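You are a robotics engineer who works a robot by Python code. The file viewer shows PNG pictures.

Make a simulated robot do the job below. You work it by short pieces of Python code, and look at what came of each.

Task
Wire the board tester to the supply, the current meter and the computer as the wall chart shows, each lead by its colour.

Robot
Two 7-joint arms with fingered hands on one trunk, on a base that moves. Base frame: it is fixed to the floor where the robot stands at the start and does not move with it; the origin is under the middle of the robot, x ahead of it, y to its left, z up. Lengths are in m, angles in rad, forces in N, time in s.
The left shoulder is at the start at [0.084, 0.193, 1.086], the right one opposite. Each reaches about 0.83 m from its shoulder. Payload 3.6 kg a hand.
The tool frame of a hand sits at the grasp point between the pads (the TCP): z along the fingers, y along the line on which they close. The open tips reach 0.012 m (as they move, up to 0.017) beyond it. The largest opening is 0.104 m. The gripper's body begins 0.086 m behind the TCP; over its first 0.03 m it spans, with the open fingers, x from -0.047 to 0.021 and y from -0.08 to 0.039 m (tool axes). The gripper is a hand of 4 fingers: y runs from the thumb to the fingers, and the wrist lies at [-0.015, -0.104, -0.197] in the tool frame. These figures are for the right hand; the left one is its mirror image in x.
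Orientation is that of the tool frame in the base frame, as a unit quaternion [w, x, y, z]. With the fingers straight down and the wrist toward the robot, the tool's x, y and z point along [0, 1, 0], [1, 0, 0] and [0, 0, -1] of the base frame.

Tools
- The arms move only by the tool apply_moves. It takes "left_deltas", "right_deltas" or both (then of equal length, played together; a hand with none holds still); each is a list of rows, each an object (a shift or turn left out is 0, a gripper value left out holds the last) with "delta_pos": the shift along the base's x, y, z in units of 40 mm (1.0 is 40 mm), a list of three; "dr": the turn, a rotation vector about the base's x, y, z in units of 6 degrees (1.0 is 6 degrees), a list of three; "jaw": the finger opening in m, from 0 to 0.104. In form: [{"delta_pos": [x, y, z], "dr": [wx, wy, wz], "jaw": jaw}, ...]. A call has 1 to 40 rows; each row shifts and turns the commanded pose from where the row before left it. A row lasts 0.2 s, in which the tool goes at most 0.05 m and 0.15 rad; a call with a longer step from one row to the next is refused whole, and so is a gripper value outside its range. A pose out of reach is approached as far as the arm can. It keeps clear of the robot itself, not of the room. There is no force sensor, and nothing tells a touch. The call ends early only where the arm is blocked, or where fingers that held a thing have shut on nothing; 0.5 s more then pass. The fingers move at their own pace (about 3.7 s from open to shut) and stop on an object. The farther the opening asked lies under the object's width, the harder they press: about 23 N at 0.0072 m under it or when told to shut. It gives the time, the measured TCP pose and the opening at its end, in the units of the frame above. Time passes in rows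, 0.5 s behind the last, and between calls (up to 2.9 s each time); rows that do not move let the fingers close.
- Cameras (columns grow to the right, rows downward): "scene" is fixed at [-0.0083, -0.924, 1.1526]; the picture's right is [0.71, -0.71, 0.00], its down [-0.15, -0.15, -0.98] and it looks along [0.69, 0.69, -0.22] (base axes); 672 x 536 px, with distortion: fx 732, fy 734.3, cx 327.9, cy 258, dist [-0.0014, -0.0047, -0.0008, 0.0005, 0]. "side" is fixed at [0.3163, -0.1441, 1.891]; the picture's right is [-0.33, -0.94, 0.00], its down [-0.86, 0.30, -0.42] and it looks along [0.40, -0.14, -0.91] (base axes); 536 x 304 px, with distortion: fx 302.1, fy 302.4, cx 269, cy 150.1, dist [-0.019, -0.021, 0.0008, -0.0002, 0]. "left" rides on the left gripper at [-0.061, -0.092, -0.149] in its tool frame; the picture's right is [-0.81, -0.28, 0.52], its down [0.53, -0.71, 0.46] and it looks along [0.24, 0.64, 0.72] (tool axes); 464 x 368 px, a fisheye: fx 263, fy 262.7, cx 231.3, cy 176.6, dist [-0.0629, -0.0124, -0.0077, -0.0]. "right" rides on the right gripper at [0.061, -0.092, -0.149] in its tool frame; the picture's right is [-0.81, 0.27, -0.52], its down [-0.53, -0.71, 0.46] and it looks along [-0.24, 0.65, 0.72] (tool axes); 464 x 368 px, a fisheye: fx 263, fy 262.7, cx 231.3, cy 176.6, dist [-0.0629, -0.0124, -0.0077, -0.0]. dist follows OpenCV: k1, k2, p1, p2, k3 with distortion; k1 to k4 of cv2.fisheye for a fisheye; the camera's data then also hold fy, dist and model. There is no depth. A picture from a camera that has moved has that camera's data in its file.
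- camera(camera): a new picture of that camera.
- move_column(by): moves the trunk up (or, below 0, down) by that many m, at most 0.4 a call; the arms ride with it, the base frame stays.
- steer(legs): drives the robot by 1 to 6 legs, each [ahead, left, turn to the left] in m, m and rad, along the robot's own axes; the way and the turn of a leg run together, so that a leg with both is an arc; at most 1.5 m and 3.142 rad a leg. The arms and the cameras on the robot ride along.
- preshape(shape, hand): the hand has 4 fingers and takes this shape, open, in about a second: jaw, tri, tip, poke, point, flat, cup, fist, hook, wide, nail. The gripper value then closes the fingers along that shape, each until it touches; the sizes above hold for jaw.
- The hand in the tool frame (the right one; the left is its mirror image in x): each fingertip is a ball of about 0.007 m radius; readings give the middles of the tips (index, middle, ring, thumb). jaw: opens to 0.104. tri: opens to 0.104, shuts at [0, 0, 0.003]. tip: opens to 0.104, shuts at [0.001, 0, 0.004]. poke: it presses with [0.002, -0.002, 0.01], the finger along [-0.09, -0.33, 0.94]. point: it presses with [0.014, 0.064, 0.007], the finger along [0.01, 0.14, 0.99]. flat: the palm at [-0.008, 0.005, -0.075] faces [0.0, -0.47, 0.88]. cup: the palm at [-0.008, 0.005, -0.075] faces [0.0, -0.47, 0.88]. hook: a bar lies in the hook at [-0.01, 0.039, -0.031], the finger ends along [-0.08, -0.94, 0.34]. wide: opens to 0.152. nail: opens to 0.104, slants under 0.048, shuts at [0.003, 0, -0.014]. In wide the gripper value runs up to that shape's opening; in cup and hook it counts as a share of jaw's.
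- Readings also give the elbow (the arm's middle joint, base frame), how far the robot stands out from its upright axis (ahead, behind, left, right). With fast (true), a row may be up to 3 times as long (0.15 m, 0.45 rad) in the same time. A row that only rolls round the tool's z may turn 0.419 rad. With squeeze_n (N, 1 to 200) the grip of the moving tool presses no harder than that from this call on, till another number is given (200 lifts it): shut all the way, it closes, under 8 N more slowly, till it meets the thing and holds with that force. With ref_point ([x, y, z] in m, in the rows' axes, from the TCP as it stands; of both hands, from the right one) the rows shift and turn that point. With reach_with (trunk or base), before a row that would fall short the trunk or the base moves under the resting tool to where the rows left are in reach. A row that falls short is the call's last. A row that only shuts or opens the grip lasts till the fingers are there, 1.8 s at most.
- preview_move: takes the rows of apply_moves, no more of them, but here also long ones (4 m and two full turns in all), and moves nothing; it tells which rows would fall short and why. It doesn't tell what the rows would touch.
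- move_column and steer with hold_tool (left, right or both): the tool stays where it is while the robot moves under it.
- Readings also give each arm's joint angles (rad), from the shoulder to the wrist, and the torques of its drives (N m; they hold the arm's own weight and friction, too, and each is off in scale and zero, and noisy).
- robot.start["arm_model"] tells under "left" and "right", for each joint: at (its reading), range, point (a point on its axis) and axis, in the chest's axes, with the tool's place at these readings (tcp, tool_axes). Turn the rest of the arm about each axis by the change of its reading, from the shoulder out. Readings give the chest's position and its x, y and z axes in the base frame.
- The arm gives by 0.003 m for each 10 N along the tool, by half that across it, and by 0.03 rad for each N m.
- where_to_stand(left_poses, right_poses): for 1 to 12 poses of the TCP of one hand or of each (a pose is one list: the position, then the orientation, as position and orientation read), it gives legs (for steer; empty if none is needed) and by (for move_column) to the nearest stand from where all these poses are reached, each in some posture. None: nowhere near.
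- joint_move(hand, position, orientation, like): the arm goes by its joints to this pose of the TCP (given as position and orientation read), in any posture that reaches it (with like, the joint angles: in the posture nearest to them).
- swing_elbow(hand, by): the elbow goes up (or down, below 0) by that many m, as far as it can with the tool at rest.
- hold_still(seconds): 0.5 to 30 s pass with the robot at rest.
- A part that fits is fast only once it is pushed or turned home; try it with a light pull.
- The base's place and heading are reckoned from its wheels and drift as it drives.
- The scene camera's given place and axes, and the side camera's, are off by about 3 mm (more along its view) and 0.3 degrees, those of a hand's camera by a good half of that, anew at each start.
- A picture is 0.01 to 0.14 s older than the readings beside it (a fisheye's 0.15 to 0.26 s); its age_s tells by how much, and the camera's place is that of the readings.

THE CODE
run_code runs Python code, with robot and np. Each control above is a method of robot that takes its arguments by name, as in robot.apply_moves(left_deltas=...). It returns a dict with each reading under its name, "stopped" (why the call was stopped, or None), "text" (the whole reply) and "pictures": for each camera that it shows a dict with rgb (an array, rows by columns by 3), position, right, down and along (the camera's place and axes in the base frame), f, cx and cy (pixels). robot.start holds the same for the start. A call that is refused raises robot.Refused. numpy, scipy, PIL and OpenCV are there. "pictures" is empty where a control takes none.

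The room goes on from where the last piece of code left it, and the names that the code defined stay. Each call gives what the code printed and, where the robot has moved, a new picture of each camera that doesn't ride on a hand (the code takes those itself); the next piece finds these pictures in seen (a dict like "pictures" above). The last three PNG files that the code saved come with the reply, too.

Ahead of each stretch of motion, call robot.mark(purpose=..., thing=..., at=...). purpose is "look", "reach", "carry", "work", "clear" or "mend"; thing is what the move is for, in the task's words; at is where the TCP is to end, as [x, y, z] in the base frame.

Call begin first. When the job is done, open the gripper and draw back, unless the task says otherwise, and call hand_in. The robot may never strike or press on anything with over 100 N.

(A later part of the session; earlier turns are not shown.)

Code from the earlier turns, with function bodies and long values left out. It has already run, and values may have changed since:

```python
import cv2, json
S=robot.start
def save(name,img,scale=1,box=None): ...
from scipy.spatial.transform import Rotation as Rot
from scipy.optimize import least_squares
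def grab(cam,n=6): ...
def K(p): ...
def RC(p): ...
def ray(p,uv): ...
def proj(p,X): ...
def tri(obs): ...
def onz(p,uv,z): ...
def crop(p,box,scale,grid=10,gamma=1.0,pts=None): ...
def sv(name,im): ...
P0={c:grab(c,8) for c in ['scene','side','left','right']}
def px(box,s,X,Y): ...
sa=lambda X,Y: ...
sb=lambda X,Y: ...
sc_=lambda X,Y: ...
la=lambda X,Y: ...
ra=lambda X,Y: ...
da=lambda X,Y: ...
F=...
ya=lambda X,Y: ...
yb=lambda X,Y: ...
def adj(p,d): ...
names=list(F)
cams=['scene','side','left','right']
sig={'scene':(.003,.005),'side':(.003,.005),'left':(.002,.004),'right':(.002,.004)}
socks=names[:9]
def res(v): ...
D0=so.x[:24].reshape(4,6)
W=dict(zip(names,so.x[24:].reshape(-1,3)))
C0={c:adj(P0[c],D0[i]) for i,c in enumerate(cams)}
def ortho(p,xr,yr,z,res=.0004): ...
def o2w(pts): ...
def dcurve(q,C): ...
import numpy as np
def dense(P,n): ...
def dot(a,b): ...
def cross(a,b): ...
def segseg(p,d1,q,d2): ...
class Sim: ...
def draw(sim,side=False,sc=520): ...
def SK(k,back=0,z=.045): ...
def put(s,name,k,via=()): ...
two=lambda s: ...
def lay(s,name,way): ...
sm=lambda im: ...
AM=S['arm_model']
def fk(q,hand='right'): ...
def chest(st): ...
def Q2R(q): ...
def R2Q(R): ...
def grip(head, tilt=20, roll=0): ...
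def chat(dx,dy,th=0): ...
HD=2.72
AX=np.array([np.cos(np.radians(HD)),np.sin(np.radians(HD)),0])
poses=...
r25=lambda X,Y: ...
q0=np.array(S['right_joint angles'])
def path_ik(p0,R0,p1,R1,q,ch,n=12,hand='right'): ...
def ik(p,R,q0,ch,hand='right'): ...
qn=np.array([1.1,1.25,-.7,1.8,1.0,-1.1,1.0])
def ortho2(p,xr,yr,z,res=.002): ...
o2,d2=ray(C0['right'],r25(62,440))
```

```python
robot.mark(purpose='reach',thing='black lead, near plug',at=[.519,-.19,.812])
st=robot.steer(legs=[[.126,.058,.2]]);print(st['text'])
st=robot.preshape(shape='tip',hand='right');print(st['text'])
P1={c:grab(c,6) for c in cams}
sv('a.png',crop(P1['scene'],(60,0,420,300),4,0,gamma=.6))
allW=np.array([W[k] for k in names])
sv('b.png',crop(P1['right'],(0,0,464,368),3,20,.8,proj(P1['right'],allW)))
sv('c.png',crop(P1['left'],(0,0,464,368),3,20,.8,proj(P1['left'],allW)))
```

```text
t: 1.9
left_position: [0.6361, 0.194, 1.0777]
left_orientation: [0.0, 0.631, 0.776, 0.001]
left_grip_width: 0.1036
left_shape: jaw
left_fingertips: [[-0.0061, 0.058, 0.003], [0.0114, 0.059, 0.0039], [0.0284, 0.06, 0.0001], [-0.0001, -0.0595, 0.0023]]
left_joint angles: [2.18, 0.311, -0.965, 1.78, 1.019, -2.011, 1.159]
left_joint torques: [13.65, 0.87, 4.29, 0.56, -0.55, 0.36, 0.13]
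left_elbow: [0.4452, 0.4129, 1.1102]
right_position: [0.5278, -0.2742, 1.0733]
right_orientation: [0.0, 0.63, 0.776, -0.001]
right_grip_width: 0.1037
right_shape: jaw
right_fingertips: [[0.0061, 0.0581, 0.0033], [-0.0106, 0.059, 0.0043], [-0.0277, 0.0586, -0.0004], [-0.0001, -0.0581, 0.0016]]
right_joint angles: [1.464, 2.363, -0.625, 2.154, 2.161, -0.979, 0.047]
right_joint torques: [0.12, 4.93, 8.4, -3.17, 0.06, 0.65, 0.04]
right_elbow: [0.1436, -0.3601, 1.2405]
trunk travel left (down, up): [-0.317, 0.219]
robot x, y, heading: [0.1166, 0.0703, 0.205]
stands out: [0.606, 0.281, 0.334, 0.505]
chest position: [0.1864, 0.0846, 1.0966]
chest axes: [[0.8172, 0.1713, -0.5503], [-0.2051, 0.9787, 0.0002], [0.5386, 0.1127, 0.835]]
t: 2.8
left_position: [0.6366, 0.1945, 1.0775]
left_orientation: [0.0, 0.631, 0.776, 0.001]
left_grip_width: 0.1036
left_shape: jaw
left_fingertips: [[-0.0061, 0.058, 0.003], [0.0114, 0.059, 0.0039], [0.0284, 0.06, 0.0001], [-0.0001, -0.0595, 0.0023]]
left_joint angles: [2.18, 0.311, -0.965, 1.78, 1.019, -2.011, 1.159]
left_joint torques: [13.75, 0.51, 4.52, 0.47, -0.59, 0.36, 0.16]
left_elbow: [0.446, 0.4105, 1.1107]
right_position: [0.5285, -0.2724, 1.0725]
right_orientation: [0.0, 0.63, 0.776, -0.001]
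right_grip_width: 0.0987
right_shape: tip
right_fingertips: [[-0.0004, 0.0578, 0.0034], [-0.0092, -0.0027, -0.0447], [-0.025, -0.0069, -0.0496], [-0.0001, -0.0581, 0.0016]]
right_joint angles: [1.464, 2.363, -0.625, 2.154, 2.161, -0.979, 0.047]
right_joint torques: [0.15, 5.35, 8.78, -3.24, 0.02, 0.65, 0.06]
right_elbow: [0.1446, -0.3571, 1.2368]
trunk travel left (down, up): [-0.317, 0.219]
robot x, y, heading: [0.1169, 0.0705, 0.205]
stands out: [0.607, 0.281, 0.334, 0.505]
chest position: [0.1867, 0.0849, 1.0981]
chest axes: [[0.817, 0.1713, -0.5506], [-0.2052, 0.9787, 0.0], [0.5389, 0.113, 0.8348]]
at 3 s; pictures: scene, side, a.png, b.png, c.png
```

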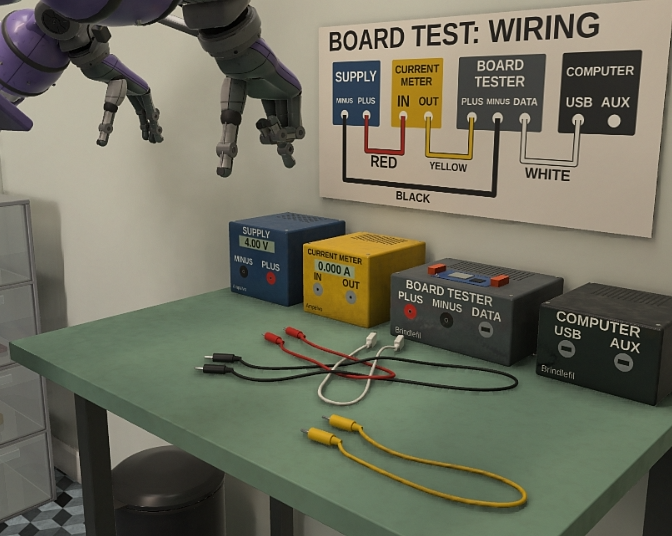

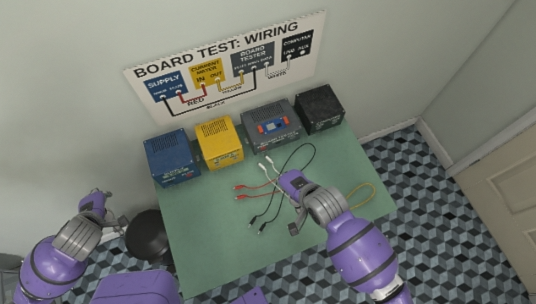

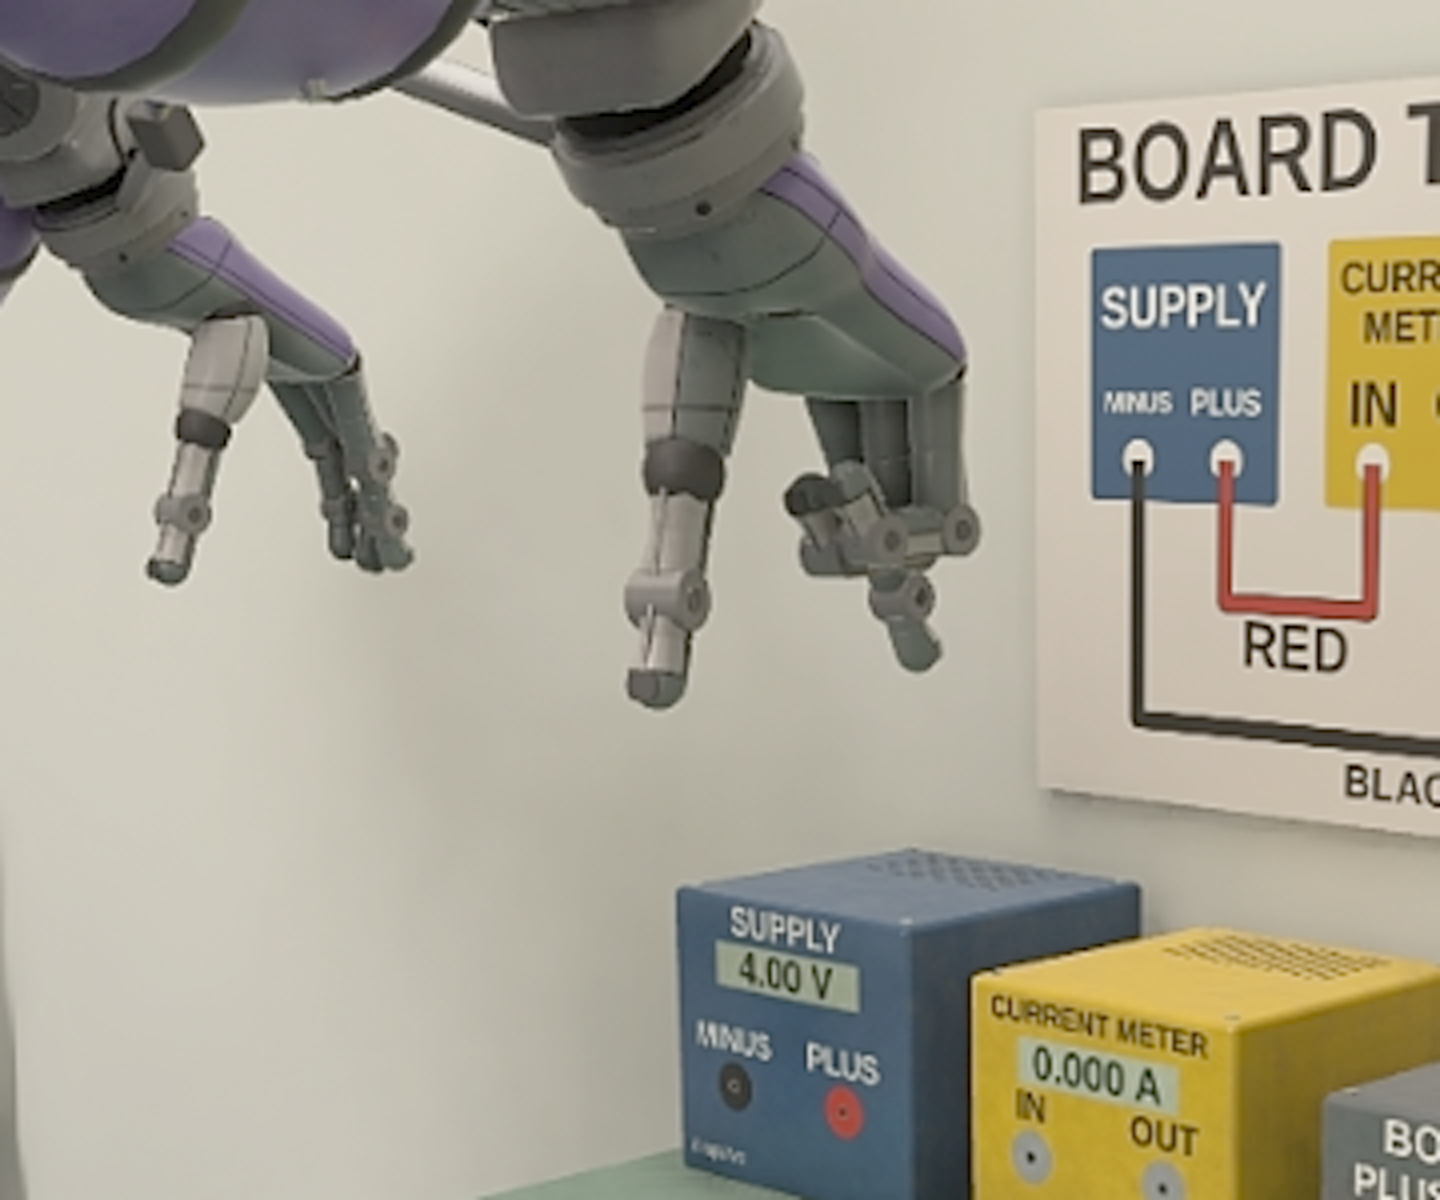

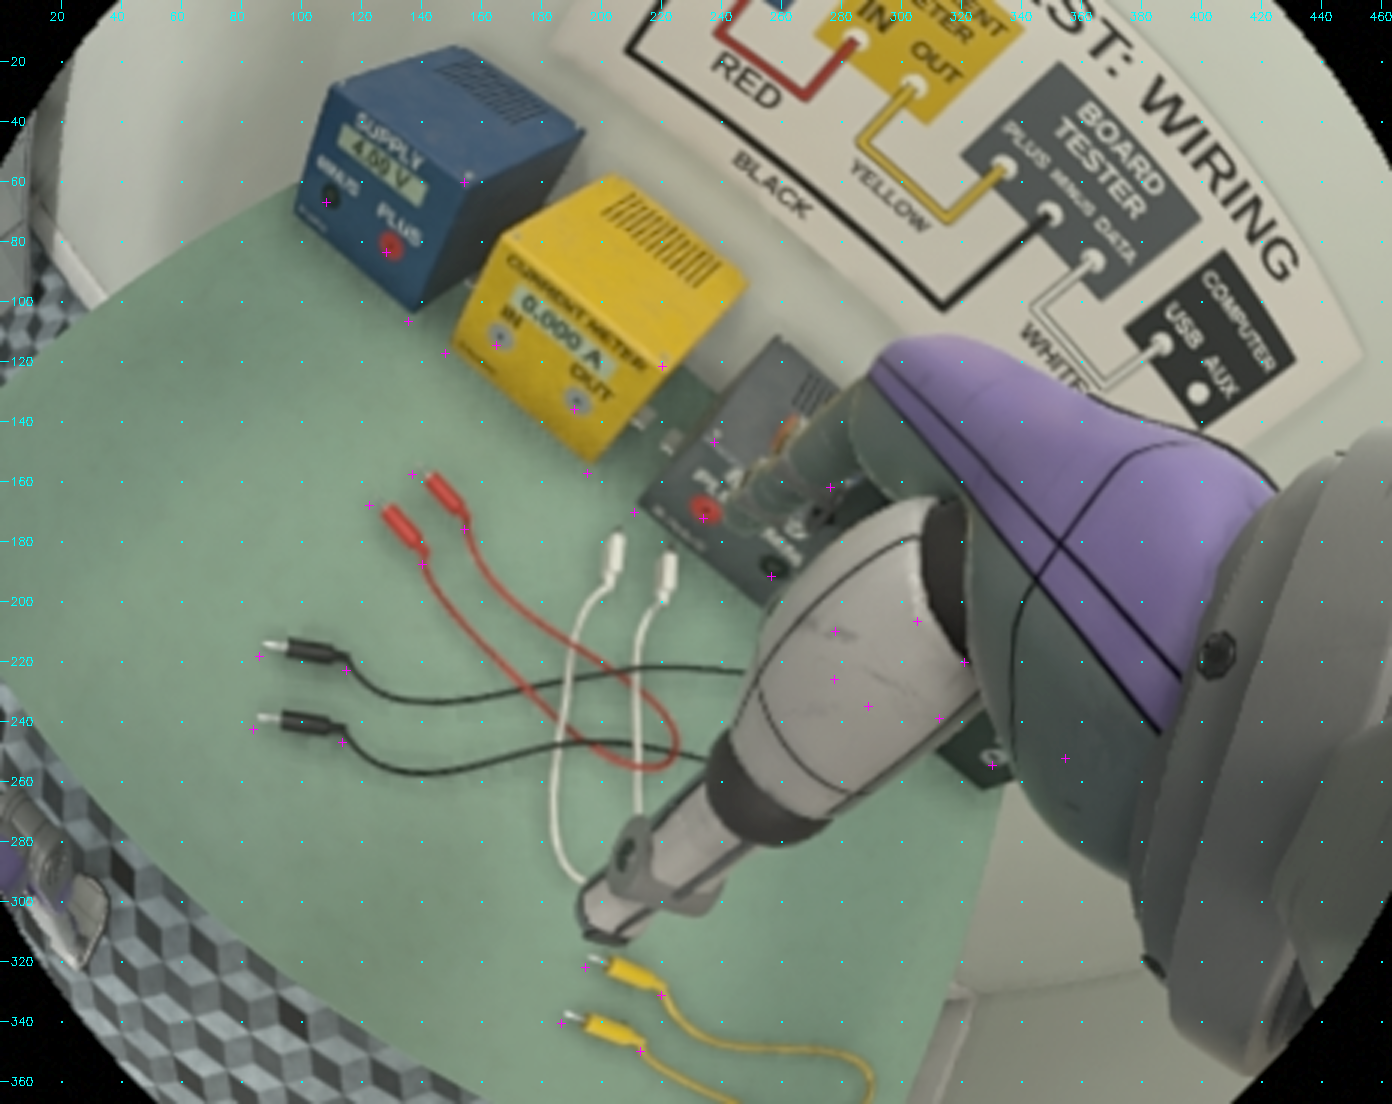

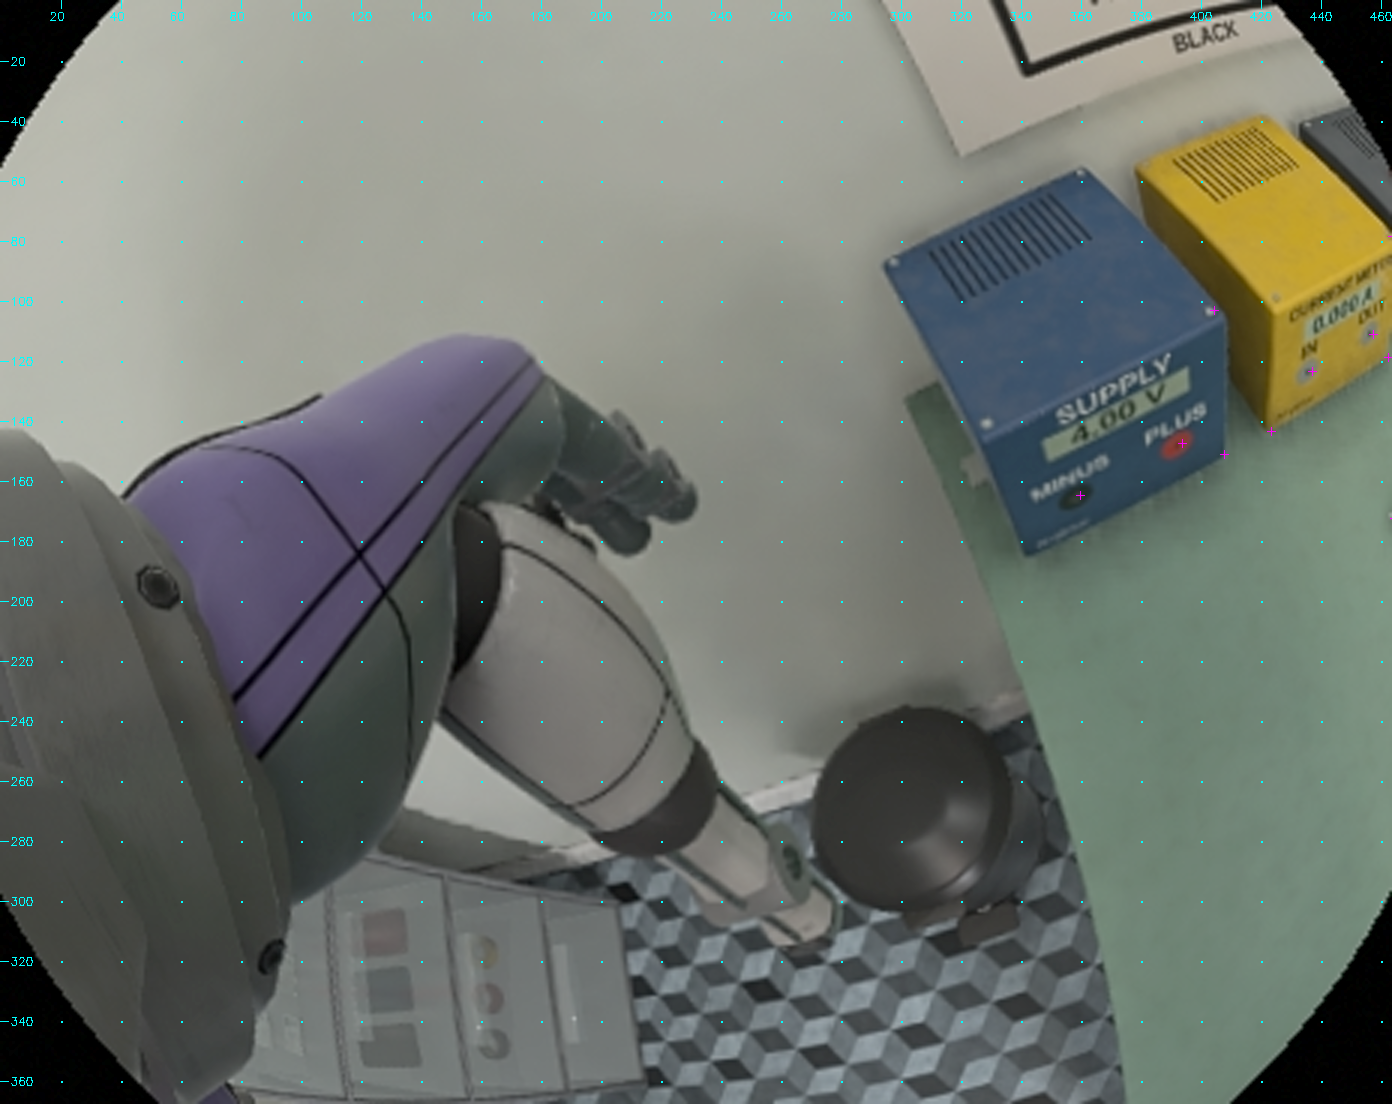

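```python
from scipy.optimize import minimize
from scipy.ndimage import gaussian_filter
def rays_box(p,box,ss=4):
    x0,y0,x1,y1=box
    us=x0-.5+(np.arange((x1-x0)*ss)+.5)/ss;vs=y0-.5+(np.arange((y1-y0)*ss)+.5)/ss
    uv=np.stack(np.meshgrid(us,vs),-1).reshape(-1,1,2)
    n=(cv2.fisheye.undistortPoints if p['model']=='fisheye' else cv2.undistortPoints)(uv,K(p),np.array(p['dist'],float)).reshape(-1,2)
    d=np.c_[n,np.ones(len(n))]@RC(p).T;d/=np.linalg.norm(d,axis=1)[:,None]
    return d.reshape(len(vs),len(us),3)
LY=np.cross([0,0,1],AX)
def fit_sock(p,X,uv0=None,R=.0108,search=5,blur=.8):
    c=proj(p,X);th=np.linspace(0,6.28,30);ring=proj(p,X+.016*(np.outer(np.cos(th),LY)+np.outer(np.sin(th),[0,0,1])))
    box=[int(ring[:,0].min())-3,int(ring[:,1].min())-3,int(ring[:,0].max())+4,int(ring[:,1].max())+4]
    d=rays_box(p,box);o=np.array(p['position']);Q=o+d*(((X-o)@AX)/(d@AX))[...,None]-X;r=np.linalg.norm(Q,axis=2)
    dn=lambda m:cv2.resize(gaussian_filter(m.astype(float),blur*4),None,fx=.25,fy=.25,interpolation=cv2.INTER_AREA)
    usb=X[1]<-.38
    hole=(abs(Q@LY)<.0066)&(abs(Q[...,2])<.0028) if usb else r<.002
    wt=dn((r<.0155)&(Q[...,2]<.013));m=wt>.3
    A=np.stack([np.ones_like(wt),dn(r<R),dn(hole),dn(r<.0032)*(not usb)],-1)[m];Pi=np.linalg.pinv(A)
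    gx,gy=np.meshgrid(np.arange(box[0],box[2]),np.arange(box[1],box[3]));from scipy.ndimage import map_coordinates,spline_filter
    ch=[spline_filter(p['rgb'][...,k].astype(float)) for k in range(3)]
    def f(s):
        I=np.stack([map_coordinates(c_,[gy[m]+s[1],gx[m]+s[0]],prefilter=False) for c_ in ch],-1)
        return ((I-A@(Pi@I))**2).sum()/((I-I.mean(0))**2).sum()
    s0=np.zeros(2) if uv0 is None else np.array(uv0)-c
    s0=min((s0+[a,b] for a in range(-search,search+1) for b in range(-search,search+1)),key=f)
    r=minimize(f,s0,method='Nelder-Mead',options=dict(initial_simplex=[s0,s0+[.5,0],s0+[0,.5]],xatol=.01,fatol=1e-5))
    return c+r.x,r.fun
VIEWS=[]  # (camera, picture, epoch, {name:(uv,sigma)})
for c in cams:
    ob={k:(F[k][c],.25 if k[:3] in('scr','chi') else .6) for k in names if c in F[k]}
    for k in socks:
        if k in ob:
            uv,e=fit_sock(C0[c],W[k],search=1);print(c,k,np.round(uv-F[k][c],2),round(e,2),end=' | ');ob[k]=(uv,.15)
    VIEWS.append((c,P0[c],0,ob))
print()
r3=lambda X,Y:px((0,0),3,X,Y)
ob={}
for k in socks[:6]:
    uv,e=fit_sock(P1['right'],W[k],proj(P1['right'],W[k])+[1,-3],search=1);print(k,uv-proj(P1['right'],W[k]),e);ob[k]=(uv,.15 if k!='t_minus' else .6)
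for k,u in dict(k1_tip=(262,643),k2_tip=(256,717),k1_end=(348,658),k2_end=(346,730),y1_tip=(587,957),y2_tip=(563,1014),y1_end=(664,987),y2_end=(643,1043),r1_end=(467,516),r2_end=(426,552)).items(): ob[k]=(r3(*u),.7)
ob['scr_s_fr']=(r3(468,176),.4)
VIEWS.append(('right',P1['right'],1,ob))
ob={}
for k in socks[:3]:
    uv,e=fit_sock(P1['left'],W[k],search=2);print(k,uv-proj(P1['left'],W[k]),e);ob[k]=(uv,.15)
ob['scr_s_fr']=(r3(1211,310),.4);VIEWS.append(('left',P1['left'],1,ob))
def tcp(st,h='right'): return np.array(st[h+'_position']),Q2R(st[h+'_orientation'])
for s_,P in ((S,P0),(st,P1)):
    for h in('left','right'):
        p,R_=tcp(s_,h);print(h,R_.T@(P[h]['position']-p),(R_.T@RC(P[h])).T.ravel())
def tips(st,h='right'):
    p,R_=tcp(st,h);return p+np.array(st[h+'_fingertips'])@R_.T
st1=st
sv('a.png',crop(C0['scene'] | {'rgb':P1['scene']['rgb']},(85,110,315,190),7,10,.6,proj(C0['scene'],np.vstack([tips(st),tips(st,'left')]))))
sv('b.png',crop(C0['scene'],(70,130,290,220),7,10,.6,proj(C0['scene'],np.vstack([tips(S),tips(S,'left')]))))
```

```text
scene s_minus [0.11 0.25] 0.09 | scene s_plus [0.15 0.02] 0.02 | scene m_in [-0.01 -0.03] 0.05 | scene m_out [0.16 0.03] 0.04 | scene t_plus [0.13 0.11] 0.04 | scene t_minus [-0.21  0.11] 0.13 | scene t_data [ 0.07 -0.2 ] 0.08 | scene c_usb [ 0.1  -0.23] 0.08 | scene c_aux [-0.06 -0.28] 0.08 | side s_plus [0.06 0.27] 0.48 | side t_plus [-0.21  0.37] 0.58 | left s_minus [0.16 0.36] 0.08 | left s_plus [-0.06  0.11] 0.04 | left m_in [-0.12  0.08] 0.07 | left m_out [0.06 0.01] 0.06 | left t_plus [0.1  0.16] 0.08 | left t_minus [ 0.2  -0.14] 0.07 | left t_data [ 0.13 -0.55] 0.14 | left c_usb [-0.23 -0.17] 0.08 | left c_aux [-0.14 -0.16] 0.1 | right s_minus [-0.03 -0.03] 0.04 | right s_plus [-0.05 -0.18] 0.04 | right m_in [-0.14 -0.12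] 0.06 | right m_out [-0.07 -0.01] 0.05 | right t_plus [-0.04 -0.  ] 0.08 | right t_minus [-0.35  0.09] 0.07 | right t_data [ 0.06 -0.11] 0.07 | right c_usb [-0.08  0.13] 0.04 | 
s_minus [ 1.6291 -2.0193] 0.027196813196339594
s_plus [ 1.6102 -2.2186] 0.028584979453376885
m_in [ 1.2929 -2.7705] 0.05220715015294665
m_out [ 1.1884 -2.8087] 0.0498264044145443
t_plus [ 0.9144 -2.8375] 0.12354593691769288
t_minus [ 0.5729 -2.821 ] 0.07326942111259331
s_minus [-1.5009  0.877 ] 0.08096328291158975
s_plus [-1.6231  0.5377] 0.05457152212698463
m_in [-1.4568 -0.1031] 0.059751880562936246
left [-0.0601 -0.092  -0.1481] [-0.8094 -0.2752  0.5188  0.5333 -0.7142  0.4533  0.2458  0.6436  0.7248]
right [ 0.0611 -0.0901 -0.1489] [-0.8114  0.2749 -0.5158 -0.5315 -0.7142  0.4554 -0.2432  0.6437  0.7256]
left [-0.0594 -0.0917 -0.1492] [-0.8116 -0.273   0.5166  0.5302 -0.7155  0.4549  0.2454  0.643   0.7254]
right [ 0.0596 -0.091  -0.1496] [-0.8117  0.273  -0.5164 -0.5315 -0.7119  0.4591 -0.2423  0.647   0.7229]
at 3 s; pictures: a.png, b.png
```

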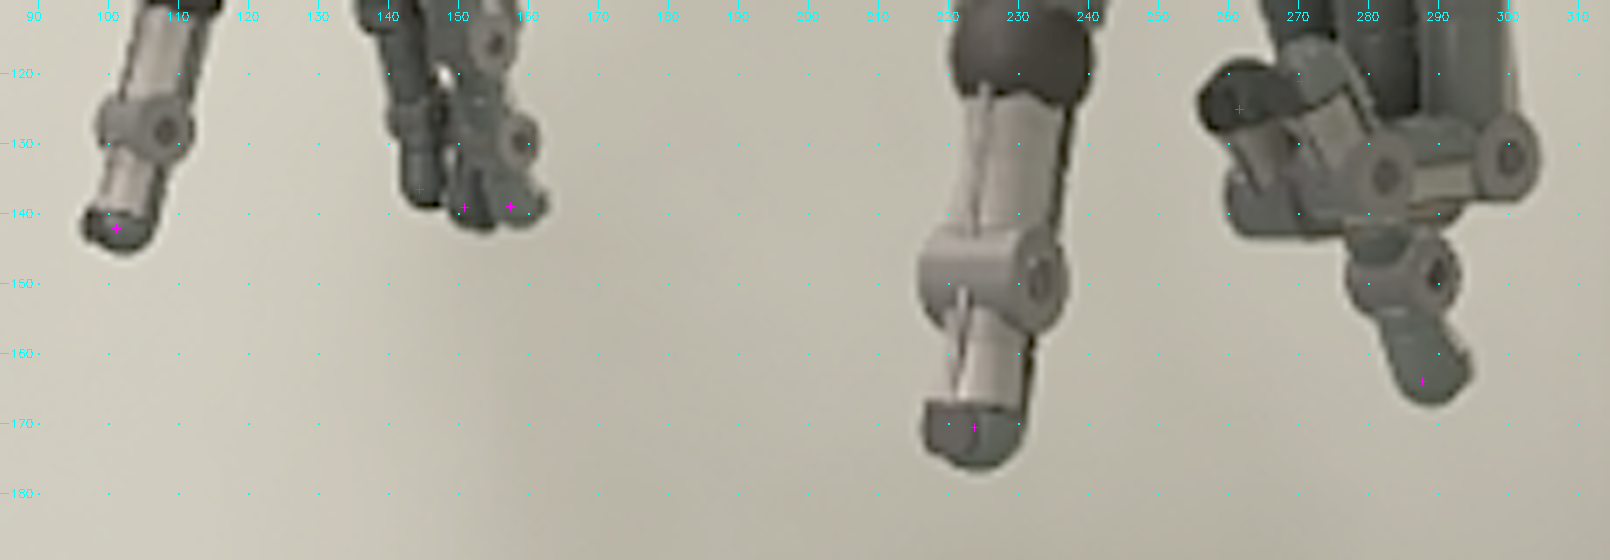

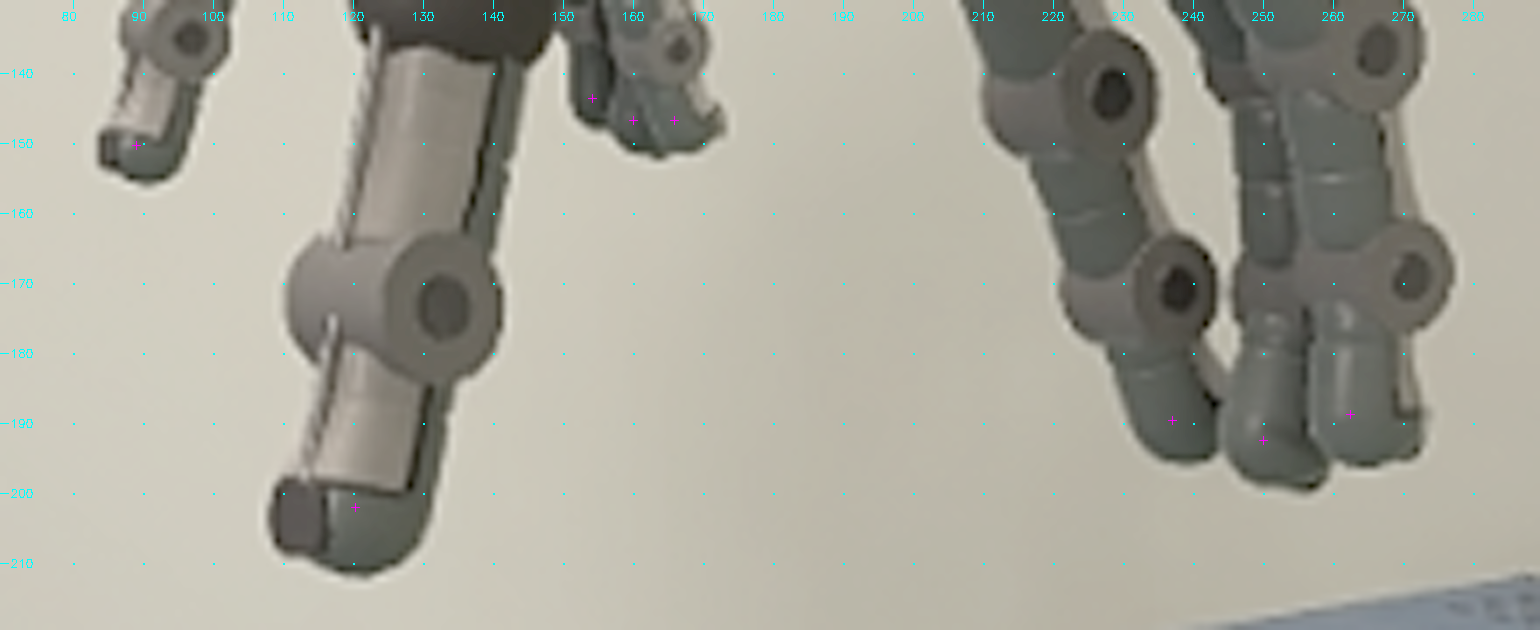

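```python
CAL=dict(scene=D0[0].copy(),side=D0[1].copy(),left=np.zeros(6),right=np.zeros(6),ep=np.zeros(3))
def cal(c,p,epoch=1,C=None):
    C=C or CAL
    if c in('scene','side'): return adj(p,C[c])
    M=RC(p);q=adj(p,np.r_[M@C[c][:3],M@C[c][3:]])
    if epoch==0:
        e=C['ep'];q=adj(q,np.r_[e[0]-e[2]*q['position'][1],e[1]+e[2]*q['position'][0],0,0,0,e[2]])
    return q
def BA():
    global AX,LY,HD
    nm=list(W)
    def un(v): return dict(scene=v[:6],side=v[6:12],left=v[12:18],right=v[18:24],ep=v[24:27]),v[27:].reshape(-1,3)
    def res(v):
        C,X=un(v);r=[]
        for c,p,ep,ob in VIEWS:
            idx=[nm.index(k) for k in ob]
            r.append(((np.atleast_2d(proj(cal(c,p,ep,C),X[idx]))-np.array([o[0] for o in ob.values()]))/np.array([o[1] for o in ob.values()])[:,None]).ravel())
        for c in cams: r+= [C[c][:3]/sig[c][0],C[c][3:]/sig[c][1]]
        r.append(C['ep']/[.005,.005,.01]);r.append((X[:9,2]-X[:9,2].mean())/.0001)
        r.append((X[:9,0]-np.polyval(np.polyfit(X[:9,1],X[:9,0],1),X[:9,1]))/.0001)
        ii=[j for j,k in enumerate(nm) if k.endswith('_tip') or k.endswith('_end')];r.append((X[ii,2]-X[ii,2].mean())/.0003)
        return np.concatenate(r)
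    v=np.r_[CAL['scene'],CAL['side'],CAL['left'],CAL['right'],CAL['ep'],np.array([W[k] for k in nm]).ravel()]
    so=least_squares(res,v,x_scale=.001,loss='soft_l1');C,X=un(so.x);CAL.update(C);W.update(zip(nm,X))
    sl=np.polyfit(X[:9,1],X[:9,0],1)[0];HD=np.degrees(np.arctan(-sl));AX=np.array([np.cos(np.radians(HD)),np.sin(np.radians(HD)),0]);LY=np.cross([0,0,1],AX)
    cov=np.linalg.inv(so.jac.T@so.jac);sd=np.sqrt(np.diag(cov))
    print('rms',np.sqrt(np.mean(so.fun**2)),'HD',HD,'sd t_minus',sd[27+15:27+18],'sd handeye',sd[18:24]);print(CAL)
sig['left']=sig['right']=(.0016,.003)
BA()
for k in names:
    if k in socks or k[-3:] in('tip','end'): print(k,W[k])
print(P0['right']['position'],P1['right']['position'],P0['right']['along'],P1['right']['along'],P0['left']['position'],P1['left']['position'],P0['left']['along'],P1['left']['along'])
for t in(20,30):
  for k in ('k2','t_minus','c_usb','m_in','s_minus'):
    q,e,pts=ik(poses[k][0],grip(127 if k=='k2' else HD,t),qn,chest(st));print(t,k,np.round(q,2),round(e,3),np.round(pts[3],2))
```

```text
rms 0.5448220511534896 HD 2.812571731415119 sd t_minus [0.0023 0.0018 0.0024] sd handeye [0.0013 0.002  0.0018 0.0018 0.002  0.0017]
{'scene': array([ 0.0034,  0.002 , -0.002 ,  0.0004, -0.0024,  0.0033]), 'side': array([ 0.0001,  0.    ,  0.0034, -0.0002, -0.007 , -0.0003]), 'left': array([-0.    , -0.0009,  0.0012,  0.0049, -0.0002,  0.0025]), 'right': array([-0.0004,  0.0031, -0.0025,  0.0014, -0.0035, -0.0011]), 'ep': array([0.0016, 0.002 , 0.0016])}
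s_minus [0.7803 0.0789 0.847 ]
s_plus [0.7837 0.0091 0.847 ]
m_in [ 0.7892 -0.1007  0.847 ]
m_out [ 0.7926 -0.1708  0.847 ]
t_plus [ 0.7981 -0.2838  0.847 ]
t_minus [ 0.8011 -0.3458  0.847 ]
t_data [ 0.8042 -0.408   0.847 ]
c_usb [ 0.8098 -0.5211  0.847 ]
c_aux [ 0.8132 -0.5911  0.847 ]
k1_tip [ 0.537  -0.14    0.8072]
k2_tip [ 0.5041 -0.1655  0.8072]
r1_tip [ 0.6941 -0.1237  0.8072]
r2_tip [ 0.6559 -0.1203  0.8072]
k1_end [ 0.5681 -0.1809  0.8072]
k2_end [ 0.5352 -0.2059  0.8072]
r1_end [ 0.6912 -0.1724  0.8072]
r2_end [ 0.6521 -0.1698  0.8073]
y1_tip [ 0.5182 -0.3871  0.8072]
y2_tip [ 0.4801 -0.3932  0.8072]
y1_end [ 0.5282 -0.4371  0.8072]
y2_end [ 0.4895 -0.444   0.8073]
[ 0.2383 -0.3608  1.222 ] [ 0.4274 -0.2325  1.2222] [ 0.6447 -0.2442 -0.7243] [ 0.6821 -0.1053 -0.7237] [ 0.4384 -0.0452  1.227 ] [0.5588 0.1174 1.2265] [ 0.6436  0.2458 -0.7249] [ 0.5804  0.3725 -0.7241]
20 k2 [ 1.65  1.89 -1.54  2.14  2.16 -0.6  -0.53] 0.002 [ 0.24 -0.41  1.12]
20 t_minus [ 1.35  1.11 -0.64  1.51  0.51 -1.65  1.97] 0.0 [ 0.42 -0.34  0.99]
20 c_usb [ 1.48  1.16 -0.65  0.92  0.6  -1.22  1.56] 0.001 [ 0.42 -0.35  1.02]
20 m_in [ 1.83  0.76 -1.3   1.64  0.69 -1.99  2.53] 0.001 [ 0.51 -0.24  1.02]
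20 s_minus [ 2.04  0.26 -1.59  1.3   0.93 -1.99  2.79] 0.001 [ 0.55 -0.09  1.05]
30 k2 [ 1.65  1.84 -1.56  2.    2.44 -0.72 -0.7 ] 0.002 [ 0.26 -0.41  1.11]
30 t_minus [ 1.17  1.17 -0.53  1.64  0.45 -1.53  2.14] 0.0 [ 0.39 -0.36  0.99]
30 c_usb [ 1.22  1.26 -0.51  1.09  0.62 -1.08  1.77] 0.0 [ 0.39 -0.37  1.01]
30 m_in [ 1.68  0.78 -1.18  1.77  0.48 -1.99  2.6 ] 0.001 [ 0.5  -0.25  0.99]
30 s_minus [ 1.29 -0.21 -0.36  1.44 -0.81 -1.99  1.91] 0.002 [0.44 0.02 0.87]
at 3 s; pictures: none, as the robot has not moved
```

```python
from scipy.interpolate import PchipInterpolator
from scipy.spatial.transform import RotationSpline
MS=[]
def add_mount(st,pic):
    p,R_=tcp(st);MS.append((R_.T@(pic['position']-p),R_.T@RC(pic)))
add_mount(S,P0['right']);add_mount(st1,P1['right'])
def mount():
    t=np.mean([m[0] for m in MS]+[[.061,-.092,-.149]]*4,0);t=np.clip(t,[.0605,-.0925,-.1495],[.0615,-.0915,-.1485])
    return t,Rot.from_matrix([m[1] for m in MS]).mean().as_matrix()
MT,MR=mount()
def tool_of(pic):
    R_=RC(pic)@MR.T;return np.array(pic['position'])-R_@MT,R_
CMD=list(tool_of(P1['right']))
def rows_for(way,jaw=None,v=.04,w=.125,nmin=2,start=None):
    # way: list of (p,R); a flowing path through them, eased at both ends
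    p0,R0=start or CMD
    Ps=np.array([p0]+[np.array(x[0],float) for x in way]);Rs=[R0]
    for x in way: Rs.append(Rs[-1] if x[1] is None else x[1])
    d=[max(np.linalg.norm(Ps[i+1]-Ps[i])/v,Rot.from_matrix(Rs[i+1]@Rs[i].T).magnitude()/w,1e-3) for i in range(len(way))]
    s=np.r_[0,np.cumsum(d)];fp=PchipInterpolator(s,Ps)
    Rm=Rs[len(Rs)//2];fr=PchipInterpolator(s,[Rot.from_matrix(R_@Rm.T).as_rotvec() for R_ in Rs])
    ss=np.linspace(0,s[-1],400);rr=Rot.from_rotvec(fr(ss))
    c=np.r_[0,np.cumsum(np.maximum(np.linalg.norm(np.diff(fp(ss),axis=0),axis=1)/v,(rr[1:]*rr[:-1].inv()).magnitude()/w)+1e-9)]
    n=max(nmin,int(np.ceil(c[-1]+1.4)) if c[-1]>1 else 1)
    wt=np.ones(n)
    if n>=3: wt[0]=wt[-1]=.4
    if n>=6: wt[1]=wt[-2]=.85
    u=np.interp(np.r_[0,np.cumsum(wt)]/wt.sum()*c[-1],c,ss);P=fp(u);RR=Rot.from_rotvec(fr(u))
    rows=[dict(delta_pos=((P[i+1]-P[i])/.04).tolist(),dr=((RR[i+1]*RR[i].inv()).as_rotvec()/np.radians(6)).tolist()) for i in range(n)]
    if jaw is not None: rows[0]['jaw']=float(jaw)
    return rows,[Ps[-1],Rs[-1]]
def brief(st):
    print('t',st['t'],'stopped',st['stopped'],'pos',st['right_position'],'w',st['right_grip_width'],'q',st['right_joint angles'],'tips',st['right_fingertips'][0],st['right_fingertips'][3],'tq',st['right_joint torques'],'chest',st['chest position'])
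def run(rows,end,**kw):
    global st
    st=robot.apply_moves(right_deltas=rows,**kw);CMD[:]=end;brief(st)
    if st['stopped']: print(st['text'])
    return st
def go(way,jaw=None,v=.04,w=.125,nmin=2,**kw):
    rows,end=rows_for(way,jaw,v,w,nmin);return run(rows,end,**kw)
def prev(way,**kw):
    rows,end=rows_for(way,**kw);t=robot.preview_move(right_deltas=rows)['text'];print(len(rows),t);return t
LOG=[]
def look(n=5,cs=('scene','right')):
    global V,TP,TR,RAW
    RAW={c:grab(c,n) for c in cs};V={c:cal(c,RAW[c]) for c in cs};TP,TR=tool_of(RAW['right']);add_mount(st,RAW['right']);LOG.append((st,RAW))
    print('tool',TP,'-cmd mm',np.round((TP-CMD[0])*1e3,1),'deg',np.round(np.degrees(Rot.from_matrix(TR@CMD[1].T).as_rotvec()),2),'read-tool',np.round((st['right_position']-TP)*1e3,1))
def around(c,X,half=30,scale=12,pts=None,gamma=.7,grid=10,V_=None):
    p=(V_ or V)[c];u=np.round(proj(p,X)).astype(int);H,Wd=p['rgb'].shape[:2]
    x0=int(np.clip(u[0]-half,0,Wd-2*half));y0=int(np.clip(u[1]-half,0,H-2*half));box=(x0,y0,x0+2*half,y0+2*half);BOX[c]=(box,scale)
    return crop(p,box,scale,grid,gamma,None if pts is None else proj(p,pts))
BOX={}
def ftips(): return TP+np.array(st['right_fingertips'])[[0,3]]@TR.T
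TILT=28;ZT=.801
a=W['k2_tip']-W['k2_end'];a/=np.linalg.norm(a);hk=np.degrees(np.arctan2(a[1],a[0]));G=W['k2_tip']-.030*a;Rg=grip(hk,TILT)
pg=np.r_[G[:2],ZT+.0072]-Rg@[0,0,.004];print(hk,G,pg)
way=[(pg+[0,0,.03],Rg)]
prev(way)
```

```text
127.51997591871013 [ 0.5224 -0.1893  0.8072] [ 0.5236 -0.1908  0.8117]
8 every row is in reach
right fingertips at the last pose, as now bent (base frame): [[0.568, -0.155, 0.84], [0.538, -0.216, 0.878], [0.545, -0.232, 0.875], [0.475, -0.226, 0.84]]
at 3 s; pictures: scene, side
```

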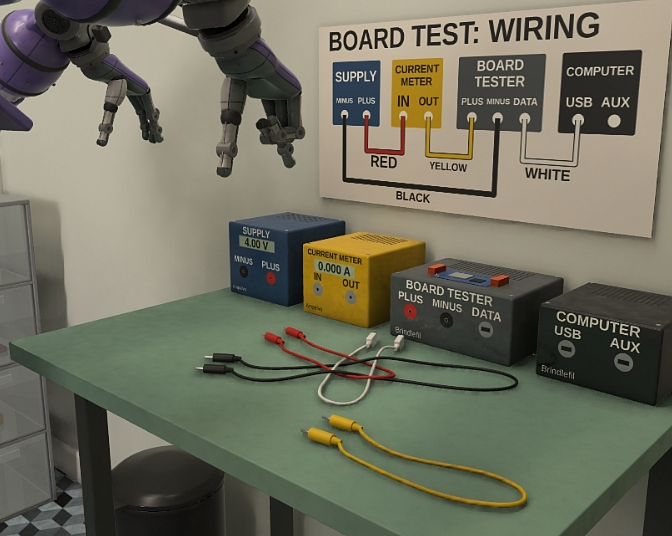

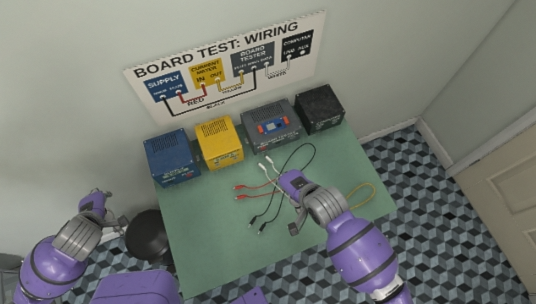

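```python
robot.mark(purpose='reach',thing='black lead, near plug',at=pg.tolist())
go([(pg+[0,0,.025],Rg)],jaw=.022,nmin=12)
look()
pts=np.vstack([ftips(),W['k2_tip'],W['k2_end'],W['k1_tip'],W['k1_end']])
sv('a.png',around('scene',G+[0,0,.02],45,12,pts))
sv('b.png',crop(V['right'],(0,0,464,368),3,20,.8,proj(V['right'],np.vstack([ftips(),[W[k] for k in names]]))))
sv('c.png',around('right',G+[0,0,.012],50,11,pts))
```

```text
t 5.6 stopped None pos [0.5226, -0.1908, 0.8372] w 0.0201 q [1.616, 1.878, -1.447, 2.042, 2.389, -0.757, -0.625] tips [0.0014, 0.0169, 0.0036] [-0.0001, -0.02, 0.0031] tq [3.09, 5.21, 9.73, 1.29, 0.44, 0.22, 0.06] chest [0.1867, 0.0849, 1.0981]
tool [ 0.5228 -0.1913  0.8372] -cmd mm [-0.8 -0.5  0.5] deg [-0.24  0.18  0.1 ] read-tool [-0.2  0.5 -0. ]
at 6 s; pictures: scene, side, a.png, b.png, c.png
```

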